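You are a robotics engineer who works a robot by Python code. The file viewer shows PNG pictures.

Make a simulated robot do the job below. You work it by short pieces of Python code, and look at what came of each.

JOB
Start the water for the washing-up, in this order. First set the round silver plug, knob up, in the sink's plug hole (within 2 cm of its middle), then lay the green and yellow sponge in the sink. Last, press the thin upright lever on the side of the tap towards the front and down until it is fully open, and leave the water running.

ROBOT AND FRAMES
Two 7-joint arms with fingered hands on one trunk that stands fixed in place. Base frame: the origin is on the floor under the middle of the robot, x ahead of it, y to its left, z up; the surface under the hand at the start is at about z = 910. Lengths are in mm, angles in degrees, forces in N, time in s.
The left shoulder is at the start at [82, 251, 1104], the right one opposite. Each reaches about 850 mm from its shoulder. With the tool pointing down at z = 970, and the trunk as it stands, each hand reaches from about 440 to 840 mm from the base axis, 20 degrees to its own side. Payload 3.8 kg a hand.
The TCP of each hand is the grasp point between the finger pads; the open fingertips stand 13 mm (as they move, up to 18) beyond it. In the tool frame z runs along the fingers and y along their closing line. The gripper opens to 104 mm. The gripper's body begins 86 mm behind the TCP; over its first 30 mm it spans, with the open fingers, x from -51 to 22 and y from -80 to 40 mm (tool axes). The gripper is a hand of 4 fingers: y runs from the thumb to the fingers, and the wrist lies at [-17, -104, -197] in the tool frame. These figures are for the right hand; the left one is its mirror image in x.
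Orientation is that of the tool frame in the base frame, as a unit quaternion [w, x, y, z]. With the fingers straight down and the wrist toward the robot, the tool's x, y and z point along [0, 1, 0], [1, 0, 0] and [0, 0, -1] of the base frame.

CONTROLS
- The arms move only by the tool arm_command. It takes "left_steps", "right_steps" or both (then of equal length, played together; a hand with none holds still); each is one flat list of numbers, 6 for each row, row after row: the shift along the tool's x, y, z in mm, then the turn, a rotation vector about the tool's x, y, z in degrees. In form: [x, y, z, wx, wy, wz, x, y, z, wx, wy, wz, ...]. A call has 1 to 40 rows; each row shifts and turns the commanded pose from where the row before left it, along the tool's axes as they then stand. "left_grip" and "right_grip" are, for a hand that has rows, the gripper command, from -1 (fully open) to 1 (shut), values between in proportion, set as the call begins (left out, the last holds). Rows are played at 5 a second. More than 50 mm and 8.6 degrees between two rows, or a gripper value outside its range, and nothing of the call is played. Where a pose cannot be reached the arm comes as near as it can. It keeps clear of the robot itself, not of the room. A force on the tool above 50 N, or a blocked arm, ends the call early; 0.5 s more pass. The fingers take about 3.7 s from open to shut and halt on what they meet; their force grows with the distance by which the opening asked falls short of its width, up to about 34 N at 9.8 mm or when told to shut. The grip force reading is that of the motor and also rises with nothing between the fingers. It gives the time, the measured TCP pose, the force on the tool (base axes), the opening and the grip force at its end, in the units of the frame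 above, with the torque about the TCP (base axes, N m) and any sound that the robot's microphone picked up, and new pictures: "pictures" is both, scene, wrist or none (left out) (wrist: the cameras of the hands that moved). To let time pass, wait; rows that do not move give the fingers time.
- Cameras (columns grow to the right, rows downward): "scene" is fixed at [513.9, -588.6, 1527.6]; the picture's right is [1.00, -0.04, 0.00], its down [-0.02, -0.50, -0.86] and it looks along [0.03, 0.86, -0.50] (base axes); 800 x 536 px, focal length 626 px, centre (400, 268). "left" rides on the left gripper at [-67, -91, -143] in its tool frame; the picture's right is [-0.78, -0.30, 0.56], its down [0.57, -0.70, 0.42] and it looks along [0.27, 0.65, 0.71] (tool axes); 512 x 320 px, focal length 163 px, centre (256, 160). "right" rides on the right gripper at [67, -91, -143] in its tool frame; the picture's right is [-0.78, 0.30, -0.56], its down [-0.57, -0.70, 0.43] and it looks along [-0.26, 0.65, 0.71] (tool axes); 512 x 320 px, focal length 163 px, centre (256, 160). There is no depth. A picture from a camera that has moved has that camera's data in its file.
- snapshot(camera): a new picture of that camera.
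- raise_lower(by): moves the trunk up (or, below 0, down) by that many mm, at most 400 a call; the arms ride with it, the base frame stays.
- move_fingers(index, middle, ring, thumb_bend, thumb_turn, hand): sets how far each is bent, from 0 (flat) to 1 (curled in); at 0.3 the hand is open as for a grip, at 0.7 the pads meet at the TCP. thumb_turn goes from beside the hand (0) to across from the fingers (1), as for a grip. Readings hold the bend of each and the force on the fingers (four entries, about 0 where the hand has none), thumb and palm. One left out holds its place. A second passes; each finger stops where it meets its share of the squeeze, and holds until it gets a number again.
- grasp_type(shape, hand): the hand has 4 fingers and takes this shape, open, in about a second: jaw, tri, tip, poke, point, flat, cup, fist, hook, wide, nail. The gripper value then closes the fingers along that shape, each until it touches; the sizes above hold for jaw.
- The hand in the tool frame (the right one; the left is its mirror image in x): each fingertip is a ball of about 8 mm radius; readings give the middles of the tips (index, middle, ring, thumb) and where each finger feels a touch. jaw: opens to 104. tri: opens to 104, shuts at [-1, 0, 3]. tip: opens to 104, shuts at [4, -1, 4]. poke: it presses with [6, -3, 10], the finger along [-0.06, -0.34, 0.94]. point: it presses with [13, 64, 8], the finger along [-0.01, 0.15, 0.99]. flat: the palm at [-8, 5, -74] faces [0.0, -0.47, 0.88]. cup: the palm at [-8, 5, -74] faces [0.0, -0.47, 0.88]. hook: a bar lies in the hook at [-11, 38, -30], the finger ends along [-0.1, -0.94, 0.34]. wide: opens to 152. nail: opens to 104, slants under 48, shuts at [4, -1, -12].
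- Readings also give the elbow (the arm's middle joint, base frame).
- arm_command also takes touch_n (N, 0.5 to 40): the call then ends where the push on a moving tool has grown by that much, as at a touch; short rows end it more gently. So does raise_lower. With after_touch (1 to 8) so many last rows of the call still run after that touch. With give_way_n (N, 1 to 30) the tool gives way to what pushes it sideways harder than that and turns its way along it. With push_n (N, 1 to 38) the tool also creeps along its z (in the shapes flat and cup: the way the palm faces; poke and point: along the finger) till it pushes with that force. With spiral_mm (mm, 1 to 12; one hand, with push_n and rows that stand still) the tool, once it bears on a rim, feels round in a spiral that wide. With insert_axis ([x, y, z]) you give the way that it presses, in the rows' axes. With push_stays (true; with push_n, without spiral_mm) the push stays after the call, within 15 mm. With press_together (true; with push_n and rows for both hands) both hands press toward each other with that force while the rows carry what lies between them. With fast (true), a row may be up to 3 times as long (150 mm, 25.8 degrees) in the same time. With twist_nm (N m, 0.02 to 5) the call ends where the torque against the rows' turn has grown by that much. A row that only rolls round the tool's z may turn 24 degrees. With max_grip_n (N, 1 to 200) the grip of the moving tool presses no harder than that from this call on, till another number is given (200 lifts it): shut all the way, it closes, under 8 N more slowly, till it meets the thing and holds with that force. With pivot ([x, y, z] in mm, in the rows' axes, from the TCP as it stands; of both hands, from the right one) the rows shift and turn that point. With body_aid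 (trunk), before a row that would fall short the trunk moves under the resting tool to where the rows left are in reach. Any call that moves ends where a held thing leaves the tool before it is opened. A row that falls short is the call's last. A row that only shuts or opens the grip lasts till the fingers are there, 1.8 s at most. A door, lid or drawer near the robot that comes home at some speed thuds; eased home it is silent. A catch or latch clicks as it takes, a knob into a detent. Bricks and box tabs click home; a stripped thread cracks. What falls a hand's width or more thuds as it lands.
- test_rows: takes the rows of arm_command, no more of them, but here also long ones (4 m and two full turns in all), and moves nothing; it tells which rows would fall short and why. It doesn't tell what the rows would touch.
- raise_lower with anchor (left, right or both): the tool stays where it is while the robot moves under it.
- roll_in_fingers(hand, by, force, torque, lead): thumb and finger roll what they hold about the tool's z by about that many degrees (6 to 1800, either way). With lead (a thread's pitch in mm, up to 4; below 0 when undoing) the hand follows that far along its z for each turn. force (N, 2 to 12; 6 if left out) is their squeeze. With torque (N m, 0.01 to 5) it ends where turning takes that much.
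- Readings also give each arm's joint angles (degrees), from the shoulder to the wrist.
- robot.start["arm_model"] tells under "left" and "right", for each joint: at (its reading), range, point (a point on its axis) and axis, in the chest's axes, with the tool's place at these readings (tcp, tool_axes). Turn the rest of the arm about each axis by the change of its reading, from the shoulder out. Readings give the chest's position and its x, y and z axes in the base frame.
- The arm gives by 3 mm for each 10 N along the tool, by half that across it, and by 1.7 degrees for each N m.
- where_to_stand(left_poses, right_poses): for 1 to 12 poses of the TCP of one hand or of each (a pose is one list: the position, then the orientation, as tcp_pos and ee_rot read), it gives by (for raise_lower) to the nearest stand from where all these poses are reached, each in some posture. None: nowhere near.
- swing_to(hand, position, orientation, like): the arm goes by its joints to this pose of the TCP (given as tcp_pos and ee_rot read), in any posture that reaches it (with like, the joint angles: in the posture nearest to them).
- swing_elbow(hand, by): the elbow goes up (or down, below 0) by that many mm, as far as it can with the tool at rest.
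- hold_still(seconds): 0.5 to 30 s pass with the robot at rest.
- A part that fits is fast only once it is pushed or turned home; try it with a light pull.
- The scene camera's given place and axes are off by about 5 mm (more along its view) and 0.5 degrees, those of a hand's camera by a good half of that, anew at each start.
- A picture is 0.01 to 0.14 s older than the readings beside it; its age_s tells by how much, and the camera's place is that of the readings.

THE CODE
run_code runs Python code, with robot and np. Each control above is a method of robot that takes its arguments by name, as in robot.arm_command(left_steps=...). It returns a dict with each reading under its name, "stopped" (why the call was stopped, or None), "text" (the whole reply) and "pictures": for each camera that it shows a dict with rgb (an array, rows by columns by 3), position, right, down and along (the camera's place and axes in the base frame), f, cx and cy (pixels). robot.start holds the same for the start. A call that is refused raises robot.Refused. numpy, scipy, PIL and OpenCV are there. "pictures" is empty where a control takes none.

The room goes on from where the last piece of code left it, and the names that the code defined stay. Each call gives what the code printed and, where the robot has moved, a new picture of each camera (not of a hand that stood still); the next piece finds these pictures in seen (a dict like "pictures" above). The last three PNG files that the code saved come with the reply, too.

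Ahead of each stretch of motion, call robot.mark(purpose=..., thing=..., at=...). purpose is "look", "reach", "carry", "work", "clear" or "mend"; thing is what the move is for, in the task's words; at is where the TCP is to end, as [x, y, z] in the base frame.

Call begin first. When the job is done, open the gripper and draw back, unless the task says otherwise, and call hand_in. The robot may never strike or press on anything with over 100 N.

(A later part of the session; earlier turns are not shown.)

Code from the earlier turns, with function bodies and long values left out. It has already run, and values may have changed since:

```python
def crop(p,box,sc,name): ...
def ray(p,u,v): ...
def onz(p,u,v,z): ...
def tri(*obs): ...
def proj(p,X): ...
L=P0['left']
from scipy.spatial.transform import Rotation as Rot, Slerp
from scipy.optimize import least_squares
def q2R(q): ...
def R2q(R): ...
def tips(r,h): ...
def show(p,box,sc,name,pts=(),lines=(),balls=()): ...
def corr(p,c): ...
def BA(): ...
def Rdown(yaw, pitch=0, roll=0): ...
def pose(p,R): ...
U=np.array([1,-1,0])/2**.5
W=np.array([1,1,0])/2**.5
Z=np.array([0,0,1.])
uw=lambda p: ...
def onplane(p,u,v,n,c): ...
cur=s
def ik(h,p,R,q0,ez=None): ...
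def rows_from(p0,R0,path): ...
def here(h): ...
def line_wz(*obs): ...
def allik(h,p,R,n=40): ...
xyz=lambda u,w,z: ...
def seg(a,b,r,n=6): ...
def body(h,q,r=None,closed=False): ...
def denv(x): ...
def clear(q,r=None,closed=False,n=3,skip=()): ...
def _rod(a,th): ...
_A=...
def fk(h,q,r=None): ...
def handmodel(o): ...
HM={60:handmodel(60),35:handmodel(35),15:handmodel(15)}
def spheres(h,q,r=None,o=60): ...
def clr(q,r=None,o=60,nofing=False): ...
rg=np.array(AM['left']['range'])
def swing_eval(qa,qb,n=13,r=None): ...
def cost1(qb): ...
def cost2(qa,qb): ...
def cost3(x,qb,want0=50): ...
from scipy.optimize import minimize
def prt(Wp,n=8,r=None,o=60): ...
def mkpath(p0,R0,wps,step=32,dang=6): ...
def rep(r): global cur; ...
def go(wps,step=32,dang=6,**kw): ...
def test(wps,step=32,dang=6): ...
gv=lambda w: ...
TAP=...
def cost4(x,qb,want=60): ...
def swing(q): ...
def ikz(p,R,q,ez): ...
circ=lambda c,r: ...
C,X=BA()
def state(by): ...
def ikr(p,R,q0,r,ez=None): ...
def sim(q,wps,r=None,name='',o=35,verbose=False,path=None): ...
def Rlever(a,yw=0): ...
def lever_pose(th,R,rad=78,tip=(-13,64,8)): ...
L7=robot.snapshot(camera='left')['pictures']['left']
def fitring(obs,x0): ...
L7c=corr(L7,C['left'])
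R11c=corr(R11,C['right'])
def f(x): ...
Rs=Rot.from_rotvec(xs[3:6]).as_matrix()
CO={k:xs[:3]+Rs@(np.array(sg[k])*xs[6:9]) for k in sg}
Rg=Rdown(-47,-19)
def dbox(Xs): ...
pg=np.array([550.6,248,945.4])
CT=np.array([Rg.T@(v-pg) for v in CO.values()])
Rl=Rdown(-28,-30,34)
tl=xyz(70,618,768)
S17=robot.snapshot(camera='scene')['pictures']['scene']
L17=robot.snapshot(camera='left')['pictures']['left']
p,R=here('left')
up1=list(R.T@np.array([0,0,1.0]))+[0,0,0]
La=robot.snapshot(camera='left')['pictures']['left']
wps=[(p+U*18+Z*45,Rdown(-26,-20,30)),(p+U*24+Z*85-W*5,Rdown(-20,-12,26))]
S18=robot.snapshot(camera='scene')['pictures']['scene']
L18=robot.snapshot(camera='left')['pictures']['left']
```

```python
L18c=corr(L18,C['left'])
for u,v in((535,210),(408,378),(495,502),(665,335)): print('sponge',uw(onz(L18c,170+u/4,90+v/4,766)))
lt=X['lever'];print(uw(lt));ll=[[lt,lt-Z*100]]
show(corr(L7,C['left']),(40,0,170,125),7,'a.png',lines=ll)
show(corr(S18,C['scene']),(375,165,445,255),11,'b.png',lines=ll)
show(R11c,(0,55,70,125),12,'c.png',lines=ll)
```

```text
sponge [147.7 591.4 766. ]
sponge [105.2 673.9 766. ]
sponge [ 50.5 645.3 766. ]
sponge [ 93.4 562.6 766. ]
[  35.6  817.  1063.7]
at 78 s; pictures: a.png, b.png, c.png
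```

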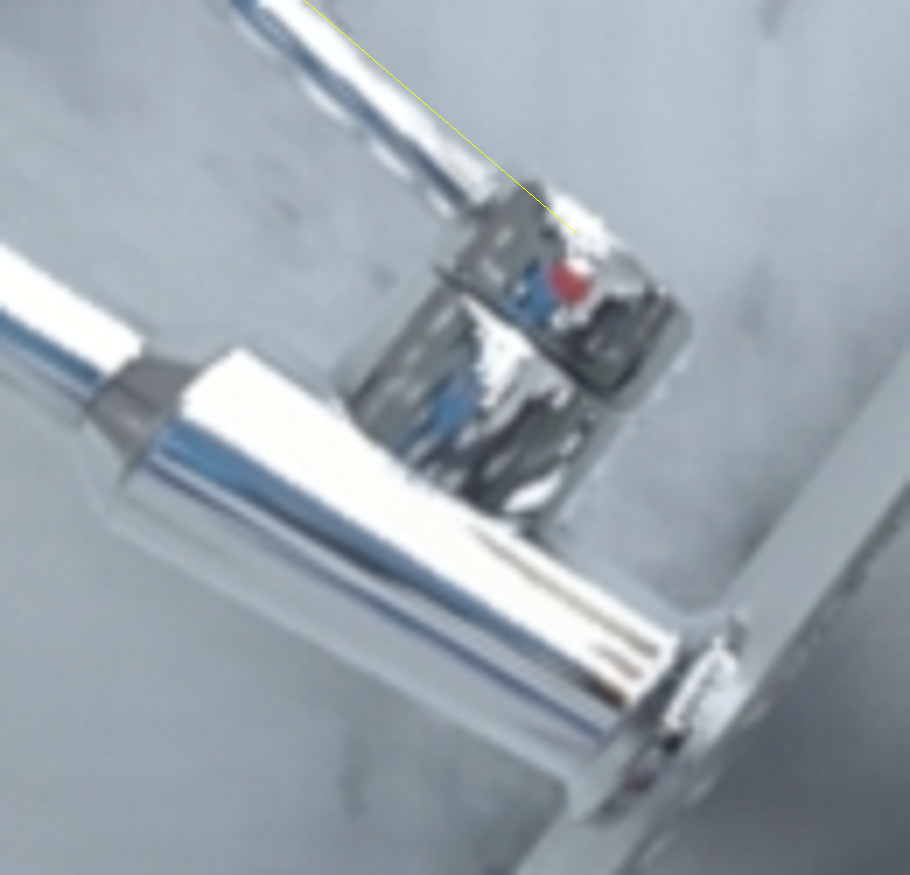

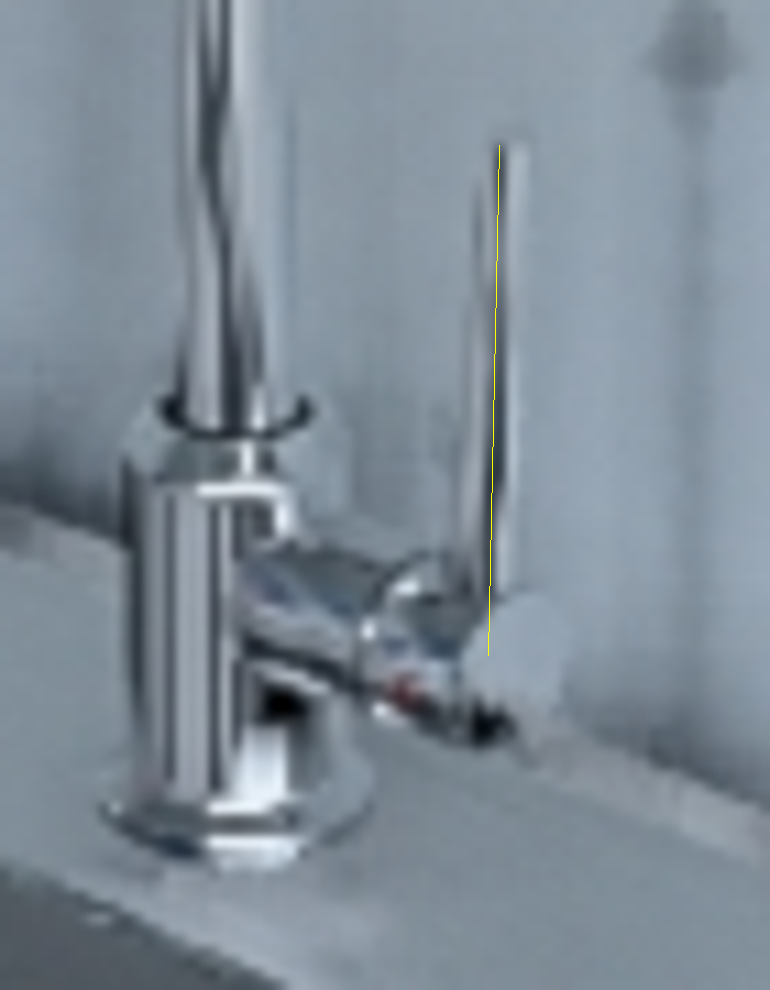

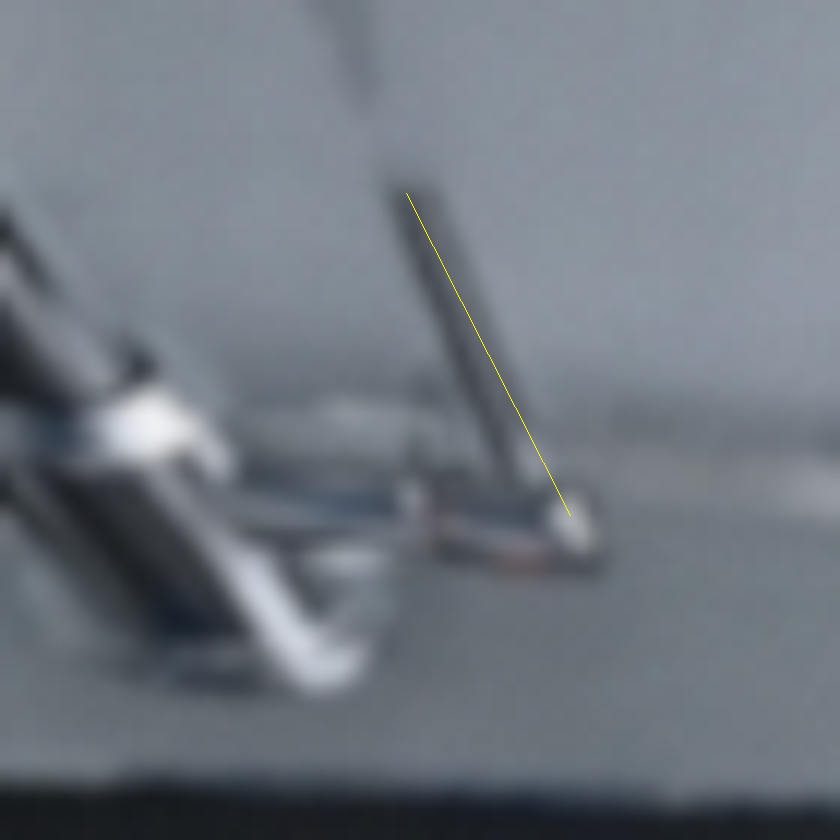

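```python
S18c=corr(S18,C['scene'])
hub=tri((L7c,121.4,42.1),(S18c,417.7,224.5),(R11c,44.6,98.75));lb=tri((L7c,108.3,28.6),(S18c,418.5,218.6),(R11c,43.3,94.2));ltp=tri((S18c,421,177.7),(R11c,34.4,70.7),(corr(L,C['left']),238.8,170.5))
for t in(hub,lb,ltp): print(uw(t[0]),t[1])
HB=xyz(27,816,uw(hub[0])[2])
A=np.array;m=A([-1,1,1.])
Bp={'wrist':seg(A((17,-104,-197.)),A((15,-55,-125)),40,4),'palm':seg(A((-5,-40,-105.)),A((-5,20,-75)),20,3)+seg(A((32,-40,-105.)),A((32,20,-75)),20,3),'cam':[(A((-67,-91,-143.)),25)],
 'curled':sum([seg(A((x,28,-70.)),A((x,31,-21)),11,3)+seg(A((x,31,-21.)),A((x,0,-32)),10,3) for x in(11,35)],[])+seg(A((-5,-38,-75.)),A((-15,-25,-25)),13,3)+[(A((-15,0,-20.)),10)],
 'fing':seg(A((-13,28,-75.)),A((-13,57,-35)),10,3)+seg(A((-13,57,-35.)),A((-13,64,8)),8,4)}
HM['pt']=(A([x*m for v in Bp.values() for x,_ in v]),A([x for v in Bp.values() for _,x in v]),[k for k,v in Bp.items() for _ in v])
TIP=A([-13,64,8.]);DF=A([0.01,0.15,0.99]);DF/=np.linalg.norm(DF)
def lev(th):
    t=np.radians(th);a=Z*np.cos(t)-W*np.sin(t);return a+U*.085,-W*np.cos(t)-Z*np.sin(t)
def lpose(th,R,rad=80,gap=0,over=10):
    a,t=lev(th);d=R@DF;n=np.cross(d,a);n/=np.linalg.norm(n);n*=np.sign(n@t)
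    return HB+a*rad-n*(12.5+gap)+d*over-R@TIP,R,n@t
def handclr(p,R,th):
    H,hr,hn=HM['pt'];Xh=p+(H*m)@R.T;a,_=lev(th);Lp=HB+a*np.linspace(0,103,12)[:,None];nf=A(hn)!='fing'
    dl=(np.linalg.norm(Xh[:,None]-Lp,axis=2).min(1)-hr-4.5)[nf].min()
    body_=A([xyz(-29,817,z) for z in range(915,995,10)]+[xyz(u,816,HB[2]) for u in(-5,10,22)])
    dt=min((np.linalg.norm(Xh[:,None]-TAP,axis=2).min(1)-hr-12).min(),(np.linalg.norm(Xh[:,None]-body_,axis=2).min(1)-hr-20).min())
    return dl,dt,(887-Xh@W-hr).min(),(Xh[:,2]-hr-912).min()
qs=A(cur['left_joint angles'])
def evalpose(x,th,pr=False):
    R=Rdown(*x[:3]);p,_,nt=lpose(th,R,gap=8 if th==0 else 0);q,e=ikr(p,R,[70,35,-75,60,25,-95,45],cur,x[3])
    c=clr(q,o='pt',nofing=True);X_,rad,nm=spheres('left',q,o='pt');ft=(np.linalg.norm(X_[:18,None]-TAP,axis=2).min(1)-13-rad[:18]).min()
    hc=handclr(p,R,th);lim=min((q-rg[:,0]).min(),(rg[:,1]-q).min());du=-(R@DF)@U;ot=min(v for v,k,_ in c if k in('bottle','counter','shelf'))
    if pr: print(th,x,'d',uw(R@DF).round(2).tolist(),'y',uw(R[:,1]).round(2).tolist(),'nt',round(nt,2),'q',q,round(e,1),'fore',round(ft),'hand',A(hc),'other',ot,'elbow',fk('left',q)[2][3],'wrist',uw(fk('left',q)[2][5]))
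    h=lambda v:max(v,0)**2
    return e*e*10+h(48-ft)+h(14-hc[0])*3+h(22-hc[1])*3+h(22-hc[2])*3+h(22-hc[3])*3+h(14-lim)*4+h(42-q[3])*4+h(.7-du)*8000+h(.85-nt)*8000+h(40-ot)
for th in(0,45,90):
    for ez in(1240-th*.4,1180-th*.5):
        o=minimize(lambda x:evalpose(list(x)+[ez],th),[55,10,45],method='Nelder-Mead',options=dict(maxfev=200,initial_simplex=A([[55,10,45],[70,10,45],[55,25,45],[55,10,60.]])))
        print(round(o.fun),end=' ');evalpose(A(list(o.x)+[ez]),th,True)
```

```text
[ 27.9 818.8 959.5] [1.6, 1.6, 2.0]
[ 29.8 820.3 974.6] [0.9, 0.7, 0.3]
[  35.7  817.5 1062.9] [1.8, 1.6, 3.3]
0 0 [  62.4   34.8   33.1 1240. ] d [-0.7, 0.4, -0.59] y [-0.25, 0.78, 0.57] nt 0.85 q [  82.5   25.3 -121.7   47.3   39.1  -98.4   97.9] 0.0 fore 54 hand [14.  49.4 41.6 78.8] other 78.9 elbow [ 328.8  365.4 1239.7] wrist [ 193.6  629.3 1090.9]
16 0 [  66.7   37.6   29.6 1180. ] d [-0.7, 0.41, -0.59] y [-0.29, 0.74, 0.61] nt 0.84 q [  66.8   24.9  -80.    41.6    0.9 -102.9   87.6] 0.0 fore 59 hand [15.1 49.9 41.6 75.4] other 75.4 elbow [ 311.  360. 1180.] wrist [ 200.2  632.  1082.7]
7 45 [  69.9  -92.5  155.2 1222. ] d [-0.74, 0.64, -0.19] y [0.02, -0.04, -1.0] nt 0.91 q [  73.8   26.3  -66.8   41.8   19.4 -102.3  -77.6] 0.0 fore 48 hand [ 35.8  47.7  82.7 101.9] other 122.0 elbow [ 323.   369.  1222.2] wrist [ 203.5  671.4 1197.7]
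0 45 [   6.6  -92.8   96.3 1157.5] d [-0.7, 0.7, -0.16] y [-0.03, -0.04, -1.0] nt 0.86 q [  59.2   14.9  -18.7   47.2  -29.6 -101.   -99.3] 0.2 fore 76 hand [ 35.4  47.7  86.7 101.7] other 128.9 elbow [ 312.3  324.3 1158.6] wrist [ 204.4  658.  1189.6]
7 90 [   1.8  -32.9   83.1 1204. ] d [-0.67, 0.72, -0.17] y [0.57, 0.61, -0.54] nt 0.96 q [ 63.6  53.5 -86.9  97.8   8.9 -99.4  -0.5] 0.0 fore 47 hand [ 35.8  45.8 136.1  49.8] other 98.4 elbow [ 223.7  492.  1204. ] wrist [  92.4  524.7 1106.7]
1 90 [  13.7 -102.2  104.6 1135. ] d [-0.7, 0.69, -0.2] y [-0.11, -0.18, -0.98] nt 0.95 q [  54.9   11.5  -13.5   44.6  -33.5 -101.1 -103.9] 0.3 fore 91 hand [ 34.   46.1 115.7  49.4] other 70.4 elbow [ 303.5  308.4 1136.6] wrist [ 205.2  646.9 1138.8]
at 78 s; pictures: none, as the robot has not moved
```

```python
HB=xyz(27.8,818,959.5)
def ikf(p,R,q,it=4):
    q=np.array(q,float);P_,A_,at,tcp,TA=_A['left'];Cx=np.array(cur['chest axes']).T;c=np.array(cur['chest position'])
    for k in range(it+1):
        Rm=np.eye(3);t=np.zeros(3);pts=[];ax=[];dq=np.radians(q-at)
        for i in range(7):
            pts.append(Rm@P_[i]+t);ax.append(Rm@A_[i]);Ri=_rod(A_[i],dq[i]);t=t+Rm@(P_[i]-Ri@P_[i]);Rm=Rm@Ri
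        a=Cx@(Rm@tcp+t)+c;B=Cx@Rm@TA;pts=A(pts)@Cx.T+c;ax=A(ax)@Cx.T
        e=np.concatenate([p-a,Rot.from_matrix(R@B.T).as_rotvec()*300])
        if k==it: break
        J=np.vstack([np.cross(ax,a-pts).T,ax.T*300]);q=q+np.degrees(J.T@np.linalg.solve(J@J.T+25*np.eye(6),e))
    return q,np.linalg.norm(e)
def Rint(Ra,Rb,t): return Ra@Rot.from_rotvec(Rot.from_matrix(Ra.T@Rb).as_rotvec()*t).as_matrix()
ang=lambda a,b:np.degrees(Rot.from_matrix(a.T@b).magnitude())
p0,R0=here('left');h_=lambda v:max(v,0)**2
def plan(x):
    Ra=Rdown(*x[:3]);Rb=Rdown(*x[3:6]);ps=lpose(0,Ra,gap=9)[0]
    w1=(xyz(x[6],x[7],x[8]),Rint(R0,Ra,x[9]));w2=(xyz(x[10],x[11],x[12]),Rint(R0,Ra,x[13]))
    return Ra,Rb,[w1,w2,(ps+U*38+Z*8,Ra),(ps,Ra)]
def foretap(q):
    X_,rad,nm=spheres('left',q,o='pt');return (np.linalg.norm(X_[:18,None]-TAP,axis=2).min(1)-13-rad[:18]).min()
def cost5(x,pr=False):
    Ra,Rb,wps=plan(x);q=qs;c=0
    W_=[(p0,R0)]+wps
    for i,(a,b) in enumerate(zip(W_,W_[1:])):
        for t in((.25,.5,.75,1) if i<3 else (1,)):
            p=a[0]+(b[0]-a[0])*t;R=Rint(a[1],b[1],t);q,e=ikf(p,R,q);ft=foretap(q);lim=min((q-rg[:,0]).min(),(rg[:,1]-q).min())
            ot=min(v for v,k,_ in clr(q,o='pt' if i else 35) if k in('bottle','counter','shelf'))
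            c+=e*e+h_(46-ft)+h_(12-lim)*4+h_(38-q[3])*4+h_((30 if i else 12)-ot)
            if pr: print('app',uw(p),q,round(e,1),'fore',round(ft),'other',ot,fk('left',q)[2][3])
    for th in(0,22,45,68,90):
        p,R,nt=lpose(th,Rint(Ra,Rb,th/90));q,e=ikf(p,R,q);ft=foretap(q);lim=min((q-rg[:,0]).min(),(rg[:,1]-q).min());hc=handclr(p,R,th);du=-(R@DF)@U
        c+=e*e+h_(46-ft)+h_(12-lim)*4+h_(38-q[3])*4+h_(12-hc[0])*3+h_(22-hc[1])*3+h_(22-hc[2])*3+h_(30-hc[3])*3+h_(.7-du)*8000+h_(.82-nt)*8000
        if pr: print(th,uw(p),q,round(e,1),'fore',round(ft),A(hc),'d',uw(R@DF).round(2).tolist(),round(nt,2),fk('left',q)[2][3])
    return c+ang(Ra,Rb)*1.5+ang(R0,Ra)*1+sum(np.linalg.norm(b[0]-a[0]) for a,b in zip(W_,W_[1:]))*.5
x0=A([62,33,35,55,25,42,100,600,960,.2,110,680,1020,.7]);sc=A([10]*6+[20,20,20,.1]*2)
o=minimize(lambda y:cost5(x0+y*sc),np.zeros(14),method='L-BFGS-B',options=dict(eps=.03,maxiter=60))
xo=x0+o.x*sc;print(o.fun,xo.round(2).tolist());cost5(xo,True)
```

```text
897.8271495071738 [41.76, 46.12, 47.26, 4.4, -14.05, 67.8, 99.49, 608.94, 952.3, 0.22, 131.0, 691.12, 991.21, 0.52]
app [ 93.2 612.1 877.8] [ 61.8  55.3 -92.  100.   25.6 -61.7  40.5] 0.0 fore 56 other 19.2 [ 212.4  498.7 1199.8]
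app [ 95.3 611.1 902.6] [ 62.8  55.5 -91.1 104.1  22.7 -68.4  44.6] 0.0 fore 66 other 18.6 [ 213.3  499.6 1203.7]
app [ 97.4 610.  927.5] [ 63.9  55.3 -90.3 107.5  20.4 -75.3  48. ] 0.0 fore 72 other 32.4 [ 216.2  498.9 1207.2]
app [ 99.5 608.9 952.3] [ 65.1  54.7 -89.5 110.3  18.6 -82.1  50.8] 0.0 fore 76 other 50.4 [ 220.8  496.7 1210.2]
app [107.4 629.5 962. ] [ 65.6  51.9 -89.2 106.6  15.2 -85.6  53.6] 0.0 fore 71 other 38.3 [ 232.1  486.1 1206.6]
app [115.2 650.  971.8] [ 66.1  48.9 -89.  102.   11.9 -88.8  56.2] 0.0 fore 67 other 48.8 [ 244.   474.  1203.1]
app [123.1 670.6 981.5] [ 66.6  45.6 -88.9  96.6   8.8 -91.6  58.5] 0.0 fore 62 other 61.3 [ 256.3  460.1 1199.8]
app [131.  691.1 991.2] [ 67.2  41.9 -88.8  90.2   5.9 -93.7  60.8] 0.0 fore 58 other 75.0 [ 269.   444.1 1196.9]
app [116.8 714.6 995.2] [ 66.3  39.5 -89.4  83.4   0.5 -97.5  66.6] 0.0 fore 56 other 67.8 [ 274.5  432.7 1189.3]
app [102.6 738.1 999.1] [  65.5   36.1  -89.7   74.3   -3.8 -100.3   72.2] 0.0 fore 56 other 54.9 [ 281.8  416.8 1181.2]
app [  88.4  761.6 1003. ] [  64.9   31.5  -89.5   62.1   -7.2 -101.6   78. ] 0.0 fore 58 other 44.7 [ 291.5  394.  1172.8]
app [  74.2  785.  1007. ] [ 64.5  24.3 -88.9  43.8  -9.7 -99.9  84.3] 0.0 fore 70 other 37.6 [ 304.7  356.6 1164.2]
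app [ 36.2 785.  999. ] [  62.6   31.9  -89.1   53.8   -9.9 -102.6   85.7] 0.0 fore 45 other 29.6 [ 285.3  395.8 1163.2]
0 [ 30.1 778.5 999.5] [  62.2   33.8  -89.1   57.7   -9.9 -104.6   85.8] 0.0 fore 43 [19.5 37.  45.6 30.1] d [-0.7, 0.62, -0.35] 0.73 [ 280.   405.4 1164. ]
22 [  16.9  744.6 1011.6] [  63.8   44.1  -91.7   79.9   -6.8 -107.9   70.9] 0.0 fore 37 [10.5 45.3 75.  42.1] d [-0.69, 0.63, -0.36] 0.82 [ 254.9  453.8 1185.4]
45 [   3.7  717.  1016. ] [  66.1   51.1  -93.8   93.9   -1.5 -106.6   56.8] 0.0 fore 46 [  4.2  45.4 102.5  55. ] d [-0.68, 0.64, -0.37] 0.95 [ 235.1  482.9 1204.8]
68 [  -8.4  700.  1010.6] [  68.2   55.8  -95.5  101.3    5.3 -102.2   43.3] 0.0 fore 49 [ 20.2  44.1 124.3  66.2] d [-0.67, 0.64, -0.38] 0.98 [ 220.3  500.5 1219.7]
90 [-14.9 697.9 996.3] [ 70.2  57.7 -96.9 101.8  13.2 -95.4  29.4] 0.0 fore 43 [ 34.4  44.3 135.2  46.1] d [-0.66, 0.64, -0.39] 0.84 [ 214.7  507.5 1228.7]
at 78 s; pictures: none, as the robot has not moved
```

```python
def nullmove(q,dz):
    p,R,pts=fk('left',q);z0=pts[3][2];q=A(q,float)
    for k in range(1,7):
        _,_,pts=fk('left',q);J=np.zeros((7,7))
        a,B,_=fk('left',q)
        for i in range(7):
            d=np.zeros(7);d[i]=.1;a2,B2,p2=fk('left',q+d);J[:,i]=np.concatenate([a2-a,Rot.from_matrix(B2@B.T).as_rotvec()*300,[p2[3][2]-pts[3][2]]])/.1
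        e=np.concatenate([p-a,Rot.from_matrix(R@B.T).as_rotvec()*300,[z0+dz*min(k/5,1)-pts[3][2]]]);q=q+np.linalg.solve(J.T@J+1e-3*np.eye(7),J.T@e)
    return q
def cost6(x,pr=False):
    Ra,Rb,wps=plan(x);q=qs;c=0
    W_=[(p0,R0)]+wps
    for i,(a,b) in enumerate(zip(W_,W_[1:])):
        if i==1: q=nullmove(q,x[14])
        for t in((.25,.5,.75,1) if i<3 else (1,)):
            p=a[0]+(b[0]-a[0])*t;R=Rint(a[1],b[1],t);q,e=ikf(p,R,q);ft=foretap(q);lim=min((q-rg[:,0]).min(),(rg[:,1]-q).min())
            ot=min(v for v,k,_ in clr(q,o='pt' if i else 35) if k in('bottle','counter','shelf'))
            c+=e*e+h_(46-ft)+h_(11-lim)*4+h_(38-q[3])*4+h_((35 if i else 12)-ot)
            if pr: print('app',uw(p),q,round(e,1),'fore',round(ft),'other',ot,fk('left',q)[2][3])
    for th in(0,22,45,68,90):
        p,R,nt=lpose(th,Rint(Ra,Rb,th/90));q,e=ikf(p,R,q);ft=foretap(q);lim=min((q-rg[:,0]).min(),(rg[:,1]-q).min());hc=handclr(p,R,th);du=-(R@DF)@U
        ot=min(v for v,k,_ in clr(q,o='pt') if k in('bottle','counter','shelf'))
        c+=e*e+h_(46-ft)+h_(11-lim)*4+h_(38-q[3])*4+h_(12-hc[0])*3+h_(22-hc[1])*3+h_(22-hc[2])*3+h_(35-ot)*3+h_(.72-du)*12000+h_(.85-nt)*12000
        if pr: print(th,uw(p),q,round(e,1),'fore',round(ft),A(hc),ot,'d',uw(R@DF).round(2).tolist(),round(nt,2),fk('left',q)[2][3])
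    if pr: print('turn',ang(Ra,Rb))
    return c+ang(Ra,Rb)*2+ang(R0,Ra)*.5+sum(np.linalg.norm(b[0]-a[0]) for a,b in zip(W_,W_[1:]))*.5
res={}
for dz in(0,-100):
    x0=A([50,15,45,48,10,48,110,610,965,.25,130,690,1020,.65,dz]);sc=A([10]*6+[20,20,20,.1]*2+[20 if dz else 0])
    o=minimize(lambda y:cost6(x0+y*sc),np.zeros(15),method='L-BFGS-B',options=dict(eps=.03,maxiter=60),bounds=[(-4,4)]*14+[(-2.3,4)])
    res[dz]=x0+o.x*sc;print(o.fun,res[dz].round(2).tolist());cost6(res[dz],True)
```

```text
864.3295232194862 [42.1, 42.28, 49.93, 8.0, -11.9, 66.49, 69.9, 653.32, 903.74, 0.5, 65.2, 687.43, 964.85, 0.49, 0.0]
app [ 85.8 623.2 865.6] [ 59.3  53.8 -92.   97.9  19.  -64.4  46.9] 0.0 fore 62 other 27.0 [ 213.   493.2 1188.6]
app [ 80.5 633.3 878.3] [ 58.   51.9 -91.4  98.6  11.2 -74.3  55.5] 0.0 fore 72 other 33.9 [ 216.7  486.2 1180.4]
app [ 75.2 643.3 891. ] [ 57.   49.3 -91.1  97.3   5.3 -84.   62.3] 0.0 fore 78 other 40.6 [ 223.4  475.5 1171.2]
app [ 69.9 653.3 903.7] [ 56.3  46.  -90.8  94.2   0.7 -93.   67.9] 0.0 fore 83 other 24.0 [ 232.   461.8 1161.6]
app [ 68.7 661.8 919. ] [ 57.8  47.5 -90.1  95.5   1.9 -92.6  66.1] 0.0 fore 75 other 34.7 [ 231.2  468.2 1170.3]
app [ 67.6 670.4 934.3] [ 59.3  48.9 -89.4  96.6   3.1 -92.2  64.4] 0.0 fore 68 other 36.5 [ 230.1  474.2 1178.8]
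app [ 66.4 678.9 949.6] [ 60.8  50.3 -88.7  97.5   4.3 -91.8  62.5] 0.0 fore 62 other 39.4 [ 229.   479.7 1187.1]
app [ 65.2 687.4 964.8] [ 62.3  51.6 -88.   98.3   5.5 -91.3  60.7] 0.0 fore 57 other 47.8 [ 227.8  484.7 1195.2]
app [ 67.3 711.3 976.3] [ 62.5  46.5 -87.8  89.9   1.  -96.7  65.1] 0.0 fore 51 other 57.7 [ 245.6  464.  1186.3]
app [ 69.4 735.2 987.8] [  63.    40.6  -87.5   78.9   -3.  -100.7   69.3] 0.0 fore 50 other 47.5 [ 264.5  438.2 1178.3]
app [ 71.5 759.2 999.3] [  63.8   33.6  -87.1   64.3   -6.3 -102.4   73.7] 0.0 fore 52 other 43.5 [ 284.9  404.2 1171.6]
app [  73.6  783.1 1010.8] [ 65.   23.2 -86.6  42.   -8.9 -99.9  78.9] 0.0 fore 74 other 42.8 [ 308.3  350.6 1166.9]
app [  35.6  783.1 1002.8] [  62.9   31.1  -86.6   52.7   -9.  -102.9   80.2] 0.0 fore 46 other 34.8 [ 288.4  391.9 1164.8]
0 [  30.   776.1 1003.3] [  62.4   33.   -86.7   56.7   -9.1 -105.    80.3] 0.0 fore 44 [19.1 39.7 45.6 35.2] 35.5 d [-0.74, 0.57, -0.36] 0.78 [ 283.   401.5 1165.2]
22 [  18.1  743.  1014.7] [  63.4   42.9  -88.5   78.2   -5.7 -108.8   67. ] 0.0 fore 37 [ 9.1 44.2 75.  48.2] 56.1 d [-0.72, 0.58, -0.37] 0.86 [ 258.5  448.2 1182.9]
45 [   5.6  715.3 1017.4] [  64.7   49.5  -90.1   91.9   -0.6 -108.3   54.8] 0.0 fore 44 [  4.4  45.5 102.9  59.7] 83.2 d [-0.71, 0.59, -0.38] 0.97 [ 239.   476.6 1198.9]
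68 [  -6.1  697.6 1009.9] [  65.9   54.1  -91.4   99.3    5.8 -104.6   43.2] 0.0 fore 50 [ 19.8  44.3 124.8  67.6] 77.4 d [-0.7, 0.6, -0.39] 0.98 [ 224.2  494.3 1210.9]
90 [-13.1 694.6 993.9] [ 67.1  56.3 -92.6 100.3  12.7 -98.1  31.5] 0.0 fore 44 [ 33.8  44.8 135.6  45.9] 49.4 d [-0.69, 0.6, -0.41] 0.84 [ 217.2  502.4 1218.4]
turn 62.840767107884595
502.8629612836129 [45.94, 34.29, 47.63, 29.54, 23.26, 56.63, 90.17, 652.85, 923.57, 0.39, 86.56, 716.53, 983.88, 0.53, -135.91]
app [ 90.8 623.1 870.6] [ 61.   53.8 -91.9  97.3  23.6 -62.8  43. ] 0.0 fore 55 other 21.7 [ 216.1  493.4 1193.9]
app [ 90.6 633.  888.2] [ 61.2  52.5 -91.   98.2  19.1 -70.8  49. ] 0.0 fore 61 other 22.8 [ 221.3  488.5 1192.2]
app [ 90.4 642.9 905.9] [ 61.5  50.7 -90.3  98.   15.6 -78.6  53.9] 0.0 fore 63 other 26.8 [ 228.7  481.4 1190. ]
app [ 90.2 652.8 923.6] [ 62.1  48.5 -89.8  96.8  12.8 -86.   58. ] 0.0 fore 64 other 39.0 [ 237.6  472.4 1187.7]
app [ 89.3 668.8 938.6] [ 26.2  30.9 -30.4  95.2 -16.4 -86.   22.1] 0.0 fore 104 other 39.2 [ 172.6  403.4 1056.5]
app [ 88.4 684.7 953.7] [ 28.4  30.6 -30.1  93.3 -17.8 -86.7  22.4] 0.0 fore 94 other 34.8 [ 182.7  402.2 1061.6]
app [ 87.5 700.6 968.8] [ 30.8  30.3 -29.8  91.2 -19.2 -87.2  22.7] 0.0 fore 86 other 43.5 [ 193.1  400.7 1067.3]
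app [ 86.6 716.5 983.9] [ 33.3  29.9 -29.6  88.7 -20.6 -87.5  23.2] 0.0 fore 78 other 59.8 [ 203.8  398.9 1073.7]
app [ 83.8 732.2 992.5] [ 36.3  27.  -30.8  81.8 -29.1 -89.2  29.9] 0.0 fore 83 other 75.1 [ 219.4  383.6 1076.5]
app [  81.   747.9 1001. ] [ 40.1  23.9 -32.   73.  -36.8 -90.8  37.1] 0.0 fore 85 other 74.3 [ 238.3  366.7 1083.5]
app [  78.2  763.5 1009.6] [ 45.   20.3 -32.9  61.3 -43.5 -92.1  45.4] 0.0 fore 89 other 70.3 [ 261.2  347.2 1096.7]
app [  75.4  779.2 1018.2] [ 52.   15.6 -33.6  44.7 -49.1 -92.5  55.9] 0.0 fore 95 other 68.7 [ 290.1  321.6 1121.5]
app [  37.4  779.2 1010.2] [ 45.6  21.3 -32.1  55.4 -47.7 -93.8  53.7] 0.0 fore 72 other 60.7 [ 262.3  353.1 1100.9]
0 [  32.4  771.8 1010.6] [ 43.7  22.4 -31.9  59.3 -47.6 -95.3  52.6] 0.0 fore 72 [18.1 45.  45.9 61.1] 61.1 d [-0.75, 0.48, -0.46] 0.82 [ 254.   358.9 1094.8]
22 [  26.3  741.7 1012.2] [ 37.7  25.3 -32.1  72.3 -46.6 -99.3  45.9] 0.0 fore 82 [ 9.2 42.6 75.2 61.1] 61.7 d [-0.74, 0.5, -0.45] 0.92 [ 227.2  374.4 1077.8]
45 [  18.3  713.  1002.6] [  32.2   27.6  -32.8   81.6  -45.7 -101.8   41.8] 0.0 fore 92 [  3.   45.4 103.5  50.5] 54.4 d [-0.73, 0.52, -0.44] 1.0 [ 201.8  385.9 1064.5]
68 [  9.7 690.8 981.8] [  27.3   29.2  -33.7   86.7  -44.8 -102.1   40.2] 0.0 fore 97 [ 10.4  44.6 125.6  29.4] 42.7 d [-0.72, 0.54, -0.44] 0.96 [ 179.   393.6 1054.3]
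90 [  2.9 680.6 954.4] [  24.    30.1  -34.8   87.4  -43.8 -100.    40.4] 0.0 fore 110 [ 20.5  45.3 136.    2.3] 35.6 d [-0.71, 0.56, -0.43] 0.84 [ 163.2  397.7 1048. ]
turn 18.110724026518575
at 78 s; pictures: none, as the robot has not moved
```

```python
_lp=lpose
def lpose(th,R,rad=84,gap=0,over=9): return _lp(th,R,rad,gap,over)
def cost7(x,pr=False):
    c=cost6(x,pr);Ra,Rb,wps=plan(x)
    for th in(10,33,56): p,R,nt=lpose(th,Rint(Ra,Rb,th/90));c+=h_(13-handclr(p,R,th)[0])*8
    return c+h_(960-x[8])
for dz,i0 in((0,[62,30,35,45,10,50]),(-120,[62,20,42,55,10,50]),(-121,[45,10,58,40,5,60])):
    x0=A(i0+[100,630,965,.3,110,700,1010,.6,dz]);sc=A([10]*6+[20,20,20,.1]*2+[20 if dz else 0])
    o=minimize(lambda y:cost7(x0+y*sc),np.zeros(15),method='L-BFGS-B',options=dict(eps=.02,maxiter=80),bounds=[(-4,4)]*14+[(-1.3,4)])
    res[dz]=x0+o.x*sc;print(o.fun,res[dz].round(2).tolist());cost7(res[dz],True)
```

```text
1082.3702665167525 [40.41, 42.88, 51.75, 5.47, -15.9, 67.83, 57.09, 707.77, 959.52, 0.57, 57.32, 708.32, 959.87, 0.55, 0.0]
app [ 82.6 636.8 879.6] [ 60.6  54.8 -91.5  98.1  19.4 -65.   46.2] 0.0 fore 54 other 30.4 [ 211.8  497.  1195. ]
app [ 74.1 660.5 906.2] [ 60.5  53.8 -90.5  98.4  12.  -75.1  54.1] 0.0 fore 58 other 42.7 [ 215.5  493.4 1193.1]
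app [ 65.6 684.1 932.9] [ 60.8  51.8 -89.8  96.4   6.1 -84.7  60. ] 0.0 fore 58 other 47.3 [ 223.6  485.6 1190. ]
app [ 57.1 707.8 959.5] [ 61.5  49.  -89.2  92.    1.3 -93.1  64.8] 0.0 fore 52 other 44.7 [ 234.8  474.4 1186.7]
app [ 57.1 707.9 959.6] [ 61.5  49.2 -89.1  92.2   1.5 -92.7  64.5] 0.0 fore 51 other 42.9 [ 234.2  475.3 1187.4]
app [ 57.2 708.  959.7] [ 61.6  49.4 -89.1  92.5   1.8 -92.3  64.2] 0.0 fore 51 other 42.6 [ 233.6  476.3 1188.2]
app [ 57.3 708.2 959.8] [ 61.7  49.7 -89.1  92.7   2.  -91.8  63.9] 0.0 fore 51 other 42.3 [ 233.   477.2 1189. ]
app [ 57.3 708.3 959.9] [ 61.8  49.9 -89.   92.9   2.3 -91.4  63.6] 0.0 fore 50 other 42.1 [ 232.4  478.1 1189.7]
app [ 61.4 727.  973.6] [ 62.3  45.  -88.7  85.1  -1.3 -96.6  67.1] 0.0 fore 47 other 46.1 [ 249.7  457.5 1182.3]
app [ 65.4 745.6 987.4] [  63.    39.4  -88.3   75.1   -4.5 -100.3   70.5] 0.0 fore 48 other 39.7 [ 267.8  432.4 1175.9]
app [  69.5  764.3 1001.1] [  63.9   32.8  -88.    62.    -7.3 -102.1   74.1] 0.0 fore 52 other 39.7 [ 286.9  400.2 1170.8]
app [  73.6  782.9 1014.8] [  65.2   23.5  -87.5   42.7   -9.5 -100.5   78.4] 0.0 fore 73 other 42.2 [ 308.   352.3 1167.4]
app [  35.6  782.9 1006.8] [  63.1   31.3  -87.6   53.2   -9.7 -103.4   79.7] 0.0 fore 46 other 34.3 [ 288.3  393.  1165.7]
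0 [  29.9  776.  1007.3] [  62.7   33.2  -87.6   57.2   -9.7 -105.5   79.8] 0.0 fore 44 [19.7 42.1 46.1 34.7] 35.1 d [-0.74, 0.58, -0.34] 0.77 [ 283.   402.5 1166.2]
22 [  17.6  741.2 1019.4] [  63.9   43.5  -89.6   79.7   -6.2 -109.2   65.4] 0.0 fore 38 [10.2 46.2 77.1 48.8] 58.3 d [-0.72, 0.6, -0.35] 0.85 [ 257.6  450.9 1185.7]
45 [   5.3  712.6 1022.6] [  65.7   50.3  -91.3   93.7   -0.6 -108.4   52.2] 0.0 fore 46 [  8.4  50.3 106.2  62.3] 88.6 d [-0.71, 0.61, -0.36] 0.96 [ 237.9  479.6 1203. ]
68 [  -6.   695.2 1015.2] [  67.2   54.8  -92.6  101.     6.5 -104.2   39.7] 0.0 fore 52 [ 22.8  49.  128.9  72.7] 80.0 d [-0.69, 0.62, -0.37] 0.98 [ 223.3  496.9 1215.9]
90 [-12.4 693.1 998.6] [ 68.7  56.8 -93.7 101.4  14.3 -97.4  26.9] 0.0 fore 44 [ 35.   47.8 140.   46.6] 51.6 d [-0.68, 0.62, -0.39] 0.85 [ 217.1  504.2 1223.7]
turn 67.24000987508337
6465.934354120677 [69.97, 12.03, 34.03, 62.97, 17.97, 57.97, 114.4, 645.95, 949.05, 0.38, 94.05, 684.05, 1025.95, 0.52, -125.18]
app [ 96.9 621.4 876.9] [ 62.5  52.9 -91.2  96.2  28.4 -64.1  41.7] 0.0 fore 51 other 15.7 [ 222.6  489.7 1197.1]
app [102.7 629.6 901. ] [ 64.2  50.6 -89.5  95.8  28.3 -73.   47. ] 0.0 fore 51 other 12.1 [ 234.3  481.1 1199.2]
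app [108.6 637.8 925. ] [ 66.   47.9 -87.9  94.2  28.6 -81.3  51.6] 0.0 fore 51 other 24.8 [ 247.6  470.  1201.9]
app [114.4 645.9 949.1] [ 68.   44.8 -86.4  91.4  29.1 -89.1  55.7] 0.0 fore 51 other 41.7 [ 261.9  456.8 1205.3]
app [109.3 655.5 968.3] [ 37.9  30.1 -33.9  91.2  -2.6 -99.4  25.4] 0.0 fore 85 other 46.9 [ 221.1  398.1 1086.9]
app [104.2 665.  987.5] [  39.9   30.2  -33.1   90.6   -3.3 -101.9   25.6] 0.0 fore 79 other 64.2 [ 228.8  398.8 1094.2]
app [  99.1  674.5 1006.7] [  42.2   30.2  -32.5   89.7   -4.  -104.3   25.8] 0.0 fore 73 other 76.4 [ 236.8  399.2 1102.3]
app [  94.1  684.1 1025.9] [  44.5   30.3  -32.    88.5   -4.9 -106.5   25.9] 0.0 fore 67 other 92.7 [ 245.1  399.5 1111.1]
app [  93.3  707.5 1030.6] [  49.4   26.8  -32.7   77.6  -10.5 -107.2   31.8] 0.0 fore 66 other 99.0 [ 267.   381.6 1123.7]
app [  92.5  730.9 1035.3] [  55.3   22.8  -33.1   63.7  -15.6 -106.6   38.5] 0.0 fore 66 other 107.5 [ 291.2  360.5 1143.5]
app [  91.7  754.4 1040. ] [  63.6   17.4  -33.2   43.7  -19.9 -103.2   46.9] 0.0 fore 76 other 103.8 [ 319.8  331.8 1178.4]
app [  90.9  777.8 1044.7] [  67.6   15.8  -32.6   35.2  -22.6 -105.5   54.1] 28.0 fore 79 other 82.0 [ 329.8  323.3 1197.5]
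app [  52.9  777.8 1036.7] [ 69.8  16.2 -32.3  26.1 -22.4 -98.4  55.8] 0.0 fore 68 other 72.0 [ 333.5  325.3 1209.7]
0 [  52.2  768.9 1036.8] [  66.3   18.   -31.9   34.5  -22.1 -102.8   54.6] 0.0 fore 62 [ 10.8  41.2  48.1 116.5] 79.8 d [-0.64, 0.05, -0.76] 1.0 [ 324.7  335.4 1192.5]
22 [  46.2  735.7 1034.7] [  60.2   19.7  -34.3   46.4  -24.  -112.2   51.4] 0.0 fore 65 [  6.4  37.2  81.2 113.1] 108.6 d [-0.72, 0.04, -0.7] 0.95 [ 308.7  343.4 1162.8]
45 [  43.2  704.1 1018.9] [  55.9   19.3  -37.4   51.   -26.3 -117.8   50.2] 0.0 fore 80 [  8.   51.4 112.7  93.7] 101.4 d [-0.79, 0.04, -0.62] 0.87 [ 297.6  340.  1141.2]
68 [ 41.8 681.6 992.4] [  53.5   16.9  -40.4   47.9  -28.3 -119.1   51. ] 0.0 fore 97 [ 13.8  53.  135.   62.9] 62.9 d [-0.85, 0.03, -0.53] 0.86 [ 292.9  325.8 1127.2]
90 [ 41.4 671.3 961.5] [  54.3   11.7  -42.8   34.9  -29.8 -115.1   54.3] 0.0 fore 121 [ 21.4  54.5 145.   14.5] 14.5 d [-0.9, 0.03, -0.44] 0.89 [ 299.2  296.6 1126.5]
turn 23.86996294404841
589.1774096468582 [48.49, 27.16, 42.34, 24.32, -35.0, 54.7, 106.23, 710.0, 959.39, 0.7, 89.08, 729.08, 986.33, 0.48, -147.0]
app [ 94.9 637.4 879.5] [ 61.4  52.  -90.8  95.1  22.2 -67.   46.5] 0.0 fore 54 other 18.5 [ 223.9  486.2 1191.7]
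app [ 98.7 661.6 906.1] [ 62.3  48.  -89.2  92.   17.5 -78.5  54.7] 0.0 fore 53 other 21.1 [ 240.   470.2 1187.8]
app [102.4 685.8 932.8] [ 63.8  42.8 -87.9  85.6  14.1 -88.5  60.9] 0.0 fore 54 other 42.1 [ 259.7  448.  1184.7]
app [106.2 710.  959.4] [ 65.6  36.6 -86.8  75.6  11.2 -96.3  65.9] 0.0 fore 54 other 40.9 [ 281.4  419.2 1183.6]
app [101.9 714.8 966.1] [ 30.8   5.   -3.   79.2 -48.6 -76.6  13.6] 0.0 fore 132 other 44.2 [ 213.4  277.3 1037.8]
app [ 97.7 719.5 972.9] [ 30.4   6.3  -1.7  82.3 -43.3 -76.1   7.2] 0.0 fore 118 other 48.3 [ 211.4  285.3 1037.3]
app [ 93.4 724.3 979.6] [ 30.3   7.7  -0.3  84.7 -37.8 -76.1   0.9] 0.0 fore 102 other 52.3 [ 210.6  293.9 1038.1]
app [ 89.1 729.1 986.3] [ 30.6   9.2   1.   86.6 -32.1 -76.6  -5.2] 0.0 fore 87 other 56.5 [ 211.   302.9 1040. ]
app [ 86.3 740.8 997. ] [ 33.2   7.7   0.1  81.5 -42.7 -76.4   5.2] 0.0 fore 99 other 73.4 [ 223.8  294.  1047.4]
app [  83.5  752.6 1007.7] [ 36.9   6.6  -0.7  74.5 -52.7 -77.4  16.3] 0.0 fore 107 other 89.4 [ 240.4  287.2 1059.4]
app [  80.8  764.3 1018.5] [ 41.8   5.9  -1.5  65.1 -61.4 -79.8  28.1] 0.0 fore 114 other 95.4 [ 261.   282.8 1077.6]
app [  78.   776.  1029.2] [ 48.5   5.4  -2.3  52.3 -68.7 -83.3  41. ] 0.0 fore 114 other 100.8 [ 286.3  280.  1105.5]
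app [  40.   776.  1021.2] [ 42.1   8.1  -0.4  61.7 -66.7 -82.3  37.2] 0.0 fore 94 other 92.8 [ 261.4  295.9 1080.2]
0 [  35.1  768.5 1021.6] [ 40.2   8.   -0.2  65.3 -66.6 -83.   35.8] 0.0 fore 94 [17.  42.3 46.7 92.6] 94.3 d [-0.7, 0.42, -0.58] 0.84 [ 253.5  295.6 1072.4]
22 [  22.8  735.7 1037.2] [ 37.2   6.9   2.8  78.6 -59.3 -88.1  10.7] 0.0 fore 81 [  6.5  41.5  77.9 112.2] 90.8 d [-0.72, 0.34, -0.61] 0.99 [ 241.5  290.7 1060.8]
45 [  11.1  707.2 1040.8] [ 36.8   6.3   4.7  84.8 -53.1 -95.2  -9.6] 0.0 fore 69 [ 15.6  50.2 110.1 102. ] 89.1 d [-0.75, 0.25, -0.61] 0.94 [ 239.8  288.5 1059.1]
68 [   5.2  692.1 1031.3] [  38.7    6.6    6.    82.7  -48.1 -101.2  -24.4] 0.0 fore 67 [ 29.   51.6 134.   75.6] 77.5 d [-0.79, 0.17, -0.59] 0.84 [ 247.6  290.6 1066.1]
90 [   4.2  693.8 1014.2] [  43.     7.7    6.8   72.7  -43.8 -104.2  -34.8] 0.0 fore 73 [ 39.3  53.9 135.5  45. ] 52.2 d [-0.83, 0.1, -0.55] 0.83 [ 264.5  297.1 1083.6]
turn 67.58453871460135
at 78 s; pictures: none, as the robot has not moved
```

```python
def Rfrom(d,psi):
    d=xyz(*d);d/=np.linalg.norm(d);y=W-d*(W@d);y/=np.linalg.norm(y);y=Rot.from_rotvec(d*np.radians(psi)).as_matrix()@y
    yt=A([0,1.,0])-DF*DF[1];yt/=np.linalg.norm(yt)
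    return A([np.cross(y,d),y,d]).T@A([np.cross(yt,DF),yt,DF])
def ikq3(p,R,q3):
    def f(q):
        a,B,_=fk('left',q);return np.concatenate([a-p,Rot.from_matrix(B@R.T).as_rotvec()*300,[q[2]-q3]])
    o=least_squares(f,[42,12,q3,65,-50,-88,25]);return o.x,np.linalg.norm(o.fun)
out=[]
for dw in(.2,.3,.4):
  for du in(.7,.78):
    for psi in(-40,-25,-10,5,20):
      R=Rfrom((-du,dw,-np.sqrt(1-du*du-dw*dw)),psi)
      for q3 in(-25,-5):
        q,e=ikq3(lpose(0,R,gap=9)[0],R,q3);v=[]
        for th in(0,22,45,68,90):
            p,_,nt=lpose(th,R);q,e2=ikf(p,R,q);hc=handclr(p,R,th)
            v.append([foretap(q),min((q-rg[:,0]).min(),(rg[:,1]-q).min()),q[3],min(a for a,k,_ in clr(q,o='pt') if k in('bottle','counter','shelf')),hc[0],hc[1],nt*100,-max(e,e2)])
        v=np.min(v,0);out.append((min(v[0]/50,v[1]/10,v[2]/40,v[3]/35,v[6]/76),du,dw,psi,q3,v,ang(R0,R)))
for a in sorted(out,key=lambda a:-a[0])[:14]: print(round(a[0],2),*a[1:6],round(a[6]))
```

```text
1.1 0.78 0.4 5 -5 [65.9 21.5 72.8 49.2  6.4 34.5 83.9 -0. ] 59
1.06 0.78 0.3 -10 -5 [80.5 17.5 61.9 42.7  6.3 38.7 80.7 -0. ] 72
1.06 0.78 0.3 5 -5 [63.5 16.  67.5 51.1  6.9 32.5 80.7 -0. ] 60
1.04 0.78 0.2 -10 -5 [79.1 12.6 54.6 51.   6.3 38.  78.9 -0. ] 75
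1.04 0.78 0.2 5 -5 [60.  11.3 60.7 51.   7.2 31.1 78.9 -0. ] 62
1.03 0.78 0.2 -25 -5 [96.2 12.3 41.3 36.2  7.1 39.2 78.9 -0. ] 87
0.98 0.7 0.4 -10 -5 [72.1 22.  72.3 45.3  6.8 35.2 74.6 -0. ] 70
0.98 0.7 0.4 5 -5 [52.1 20.5 77.4 48.   6.8 28.5 74.6 -0. ] 57
0.98 0.78 0.4 20 -5 [49.  18.3 73.7 51.6  6.8 34.  83.9 -0. ] 49
0.95 0.7 0.3 -40 -5 [102.8  13.9  38.9  33.2   6.4  40.8  72.   -0. ] 99
0.95 0.7 0.3 -25 -5 [87.2 16.  56.9 42.8  7.6 40.8 72.  -0. ] 85
0.95 0.7 0.3 -10 -5 [70.8 16.3 67.1 49.4  6.6 34.8 72.  -0. ] 72
0.95 0.7 0.3 5 -5 [50.3 15.  72.4 49.4  7.6 26.8 72.  -0. ] 59
0.93 0.7 0.2 -25 -5 [86.2 11.2 49.2 49.4  6.9 39.1 70.5 -0. ] 87
at 78 s; pictures: none, as the robot has not moved
```

```python
RL=Rfrom((-.78,.36,-.512),0);ps=lpose(0,RL,gap=9)[0];print(uw(ps),uw(ps+RL@TIP))
wpa=[(xyz(85,630,925),Rint(R0,RL,.3)),(xyz(90,695,1005),Rint(R0,RL,.85))]
q=sim(qs,wpa,verbose=True)
print([min((v,k,n) for v,k,n in clr(ikf(p,R,q,8)[0],o=35) if k=='counter') for p,R in mkpath(p0,R0,wpa)])
for dz in(-110,-130,-145,-155):
    q2=nullmove(q,dz);print(dz,q2,fk('left',q2)[2][3],min(foretap(nullmove(q,d)) for d in np.linspace(0,dz,8)))
    q3=sim(q2,[(ps+U*40+Z*8,RL),(ps,RL)],o='pt');sim(q3,[lpose(t,RL)[:2] for t in(0,22,45,68,90)],o='pt')
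```

```text
[  25.   776.4 1045.6] [  37.4  840.5 1038.1]
     [495.1 369.5 863.4] [ 61.5  54.9 -92.8  97.6  28.1 -58.7  37.7] [ 212.8  497.4 1197.6] [(28.4, 'counter', 'palm'), (52.0, 'tap', 'fore')]
     [497.1 373.4 881.4] [ 62.7  54.7 -92.2  99.4  27.3 -64.7  40. ] [ 216.3  496.5 1201.3] [(33.5, 'counter', 'palm'), (54.9, 'tap', 'fore')]
     [500.7 378.8 903.7] [ 64.4  53.8 -91.5 100.7  26.5 -72.3  42.6] [ 222.7  493.2 1205.3] [(44.9, 'counter', 'palm'), (58.2, 'tap', 'fore')]
     [505.  384.7 923. ] [ 65.9  52.4 -91.  100.8  25.9 -79.2  44.8] [ 230.8  487.8 1207.9] [(57.3, 'counter', 'palm'), (57.3, 'tap', 'fore')]
     [510.3 390.9 939.8] [ 67.3  50.5 -90.7  99.7  25.3 -85.3  46.8] [ 239.9  480.7 1209.6] [(56.1, 'tap', 'fore'), (69.0, 'counter', 'palm')]
     [516.7 397.4 955.6] [ 68.6  48.4 -90.4  97.6  24.7 -90.8  48.3] [ 249.8  472.  1211.2] [(55.3, 'tap', 'fore'), (80.5, 'counter', 'palm')]
     [524.4 404.3 970.3] [ 69.9  46.  -90.3  94.4  24.  -95.5  49.5] [ 260.4  461.9 1212.6] [(53.9, 'tap', 'fore'), (91.4, 'counter', 'palm')]
     [533.2 411.5 983.5] [ 71.1  43.3 -90.3  90.2  23.3 -99.5  50.4] [ 271.3  450.  1213.9] [(50.4, 'tap', 'fore'), (95.9, 'counter', 'cam')]
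     [543.1 419.1 994.9] [  72.1   40.2  -90.5   84.8   22.3 -102.6   51.1] [ 282.5  436.3 1214.7] [(49.2, 'tap', 'fore'), (96.8, 'counter', 'cam')]
     [ 551.1  425.  1002.1] [  72.8   37.7  -90.7   79.8   21.5 -104.3   51.5] [ 291.1  424.4 1215. ] [(50.3, 'tap', 'fore'), (96.3, 'counter', 'cam')]
     [ 555.1  427.8 1005. ] [  73.1   36.4  -90.9   77.2   21.1 -104.8   51.7] [ 295.1  418.2 1214.9] [(51.5, 'tap', 'fore'), (95.6, 'counter', 'cam')]
   q [  73.1   36.4  -90.9   77.2   21.1 -104.8   51.7] elbow [ 295.1  418.2 1214.9] err 0.0 lim 10 [(28.4, 'counter', 'palm'), (49.2, 'tap', 'fore'), (153.8, 'bottle', 'palm')]
[(21.9, 'counter', 'fing'), (23.4, 'counter', 'fing'), (25.5, 'counter', 'fing'), (33.6, 'counter', 'fing'), (45.3, 'counter', 'fing'), (58.2, 'counter', 'fing'), (71.0, 'counter', 'fing'), (81.3, 'counter', 'fing'), (80.2, 'counter', 'fing'), (80.7, 'counter', 'fing'), (81.3, 'counter', 'fing')]
-110 [  45.8   25.9  -41.4   77.3  -19.9 -105.2   23.2] [ 255.7  373.7 1104.9] 51.49702998390141
   q [ 51.8  31.2 -39.5  66.2 -20.9 -99.2  23.1] elbow [ 265.7  401.6 1138.1] err 0.0 lim 11 [(31.2, 'tap', 'fore'), (70.2, 'wall', 'curled'), (102.9, 'counter', 'cam')]
   q [  35.2   33.   -41.    86.3  -23.8 -111.2   31.2] elbow [ 205.4  410.1 1082.5] err 0.0 lim 2 [(31.4, 'tap', 'fore'), (56.4, 'counter', 'cam'), (82.5, 'wall', 'curled')]
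-130 [  41.7   20.7  -31.2   77.3  -29.6 -102.3   16.7] [ 248.4  350.3 1085. ] 51.49702998390141
   q [ 48.2  26.6 -28.7  66.2 -30.4 -96.6  17.6] elbow [ 263.6  382.2 1119.9] err 0.0 lim 14 [(35.1, 'tap', 'curled'), (70.2, 'wall', 'curled'), (102.9, 'counter', 'cam')]
   q [  30.4   27.2  -30.3   86.3  -34.  -107.4   24. ] elbow [ 194.8  384.6 1059. ] err 0.0 lim 6 [(34.0, 'tap', 'curled'), (56.4, 'counter', 'cam'), (82.5, 'wall', 'curled')]
-145 [ 38.8  15.3 -22.3  77.3 -38.3 -98.7  11.2] [ 242.8  325.  1070.1] 51.49702998390141
   q [ 45.9  21.8 -19.3  66.2 -39.  -93.3  13. ] elbow [ 263.1  361.4 1106.1] err 0.0 lim 17 [(35.1, 'tap', 'curled'), (70.2, 'wall', 'curled'), (102.9, 'counter', 'cam')]
   q [  27.1   21.   -21.    86.3  -42.9 -102.8   18. ] elbow [ 187.1  356.  1040.9] err 0.0 lim 11 [(34.0, 'tap', 'curled'), (56.4, 'counter', 'cam'), (82.5, 'wall', 'curled')]
-155 [ 37.   10.3 -14.7  77.4 -45.7 -94.9   6.8] [ 238.9  300.7 1060.5] 51.49702998390141
   q [ 44.6  17.4 -11.4  66.2 -46.3 -90.    9.4] elbow [ 263.7  341.5 1096.9] err 0.0 lim 21 [(35.1, 'tap', 'curled'), (70.3, 'wall', 'curled'), (99.9, 'counter', 'upper')]
   q [ 25.2  15.1 -13.4  86.3 -50.4 -98.   13.4] elbow [ 182.5  327.9 1028.8] err 0.0 lim 16 [(34.0, 'tap', 'curled'), (56.4, 'counter', 'cam'), (82.5, 'wall', 'curled')]
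at 78 s; pictures: none, as the robot has not moved
```

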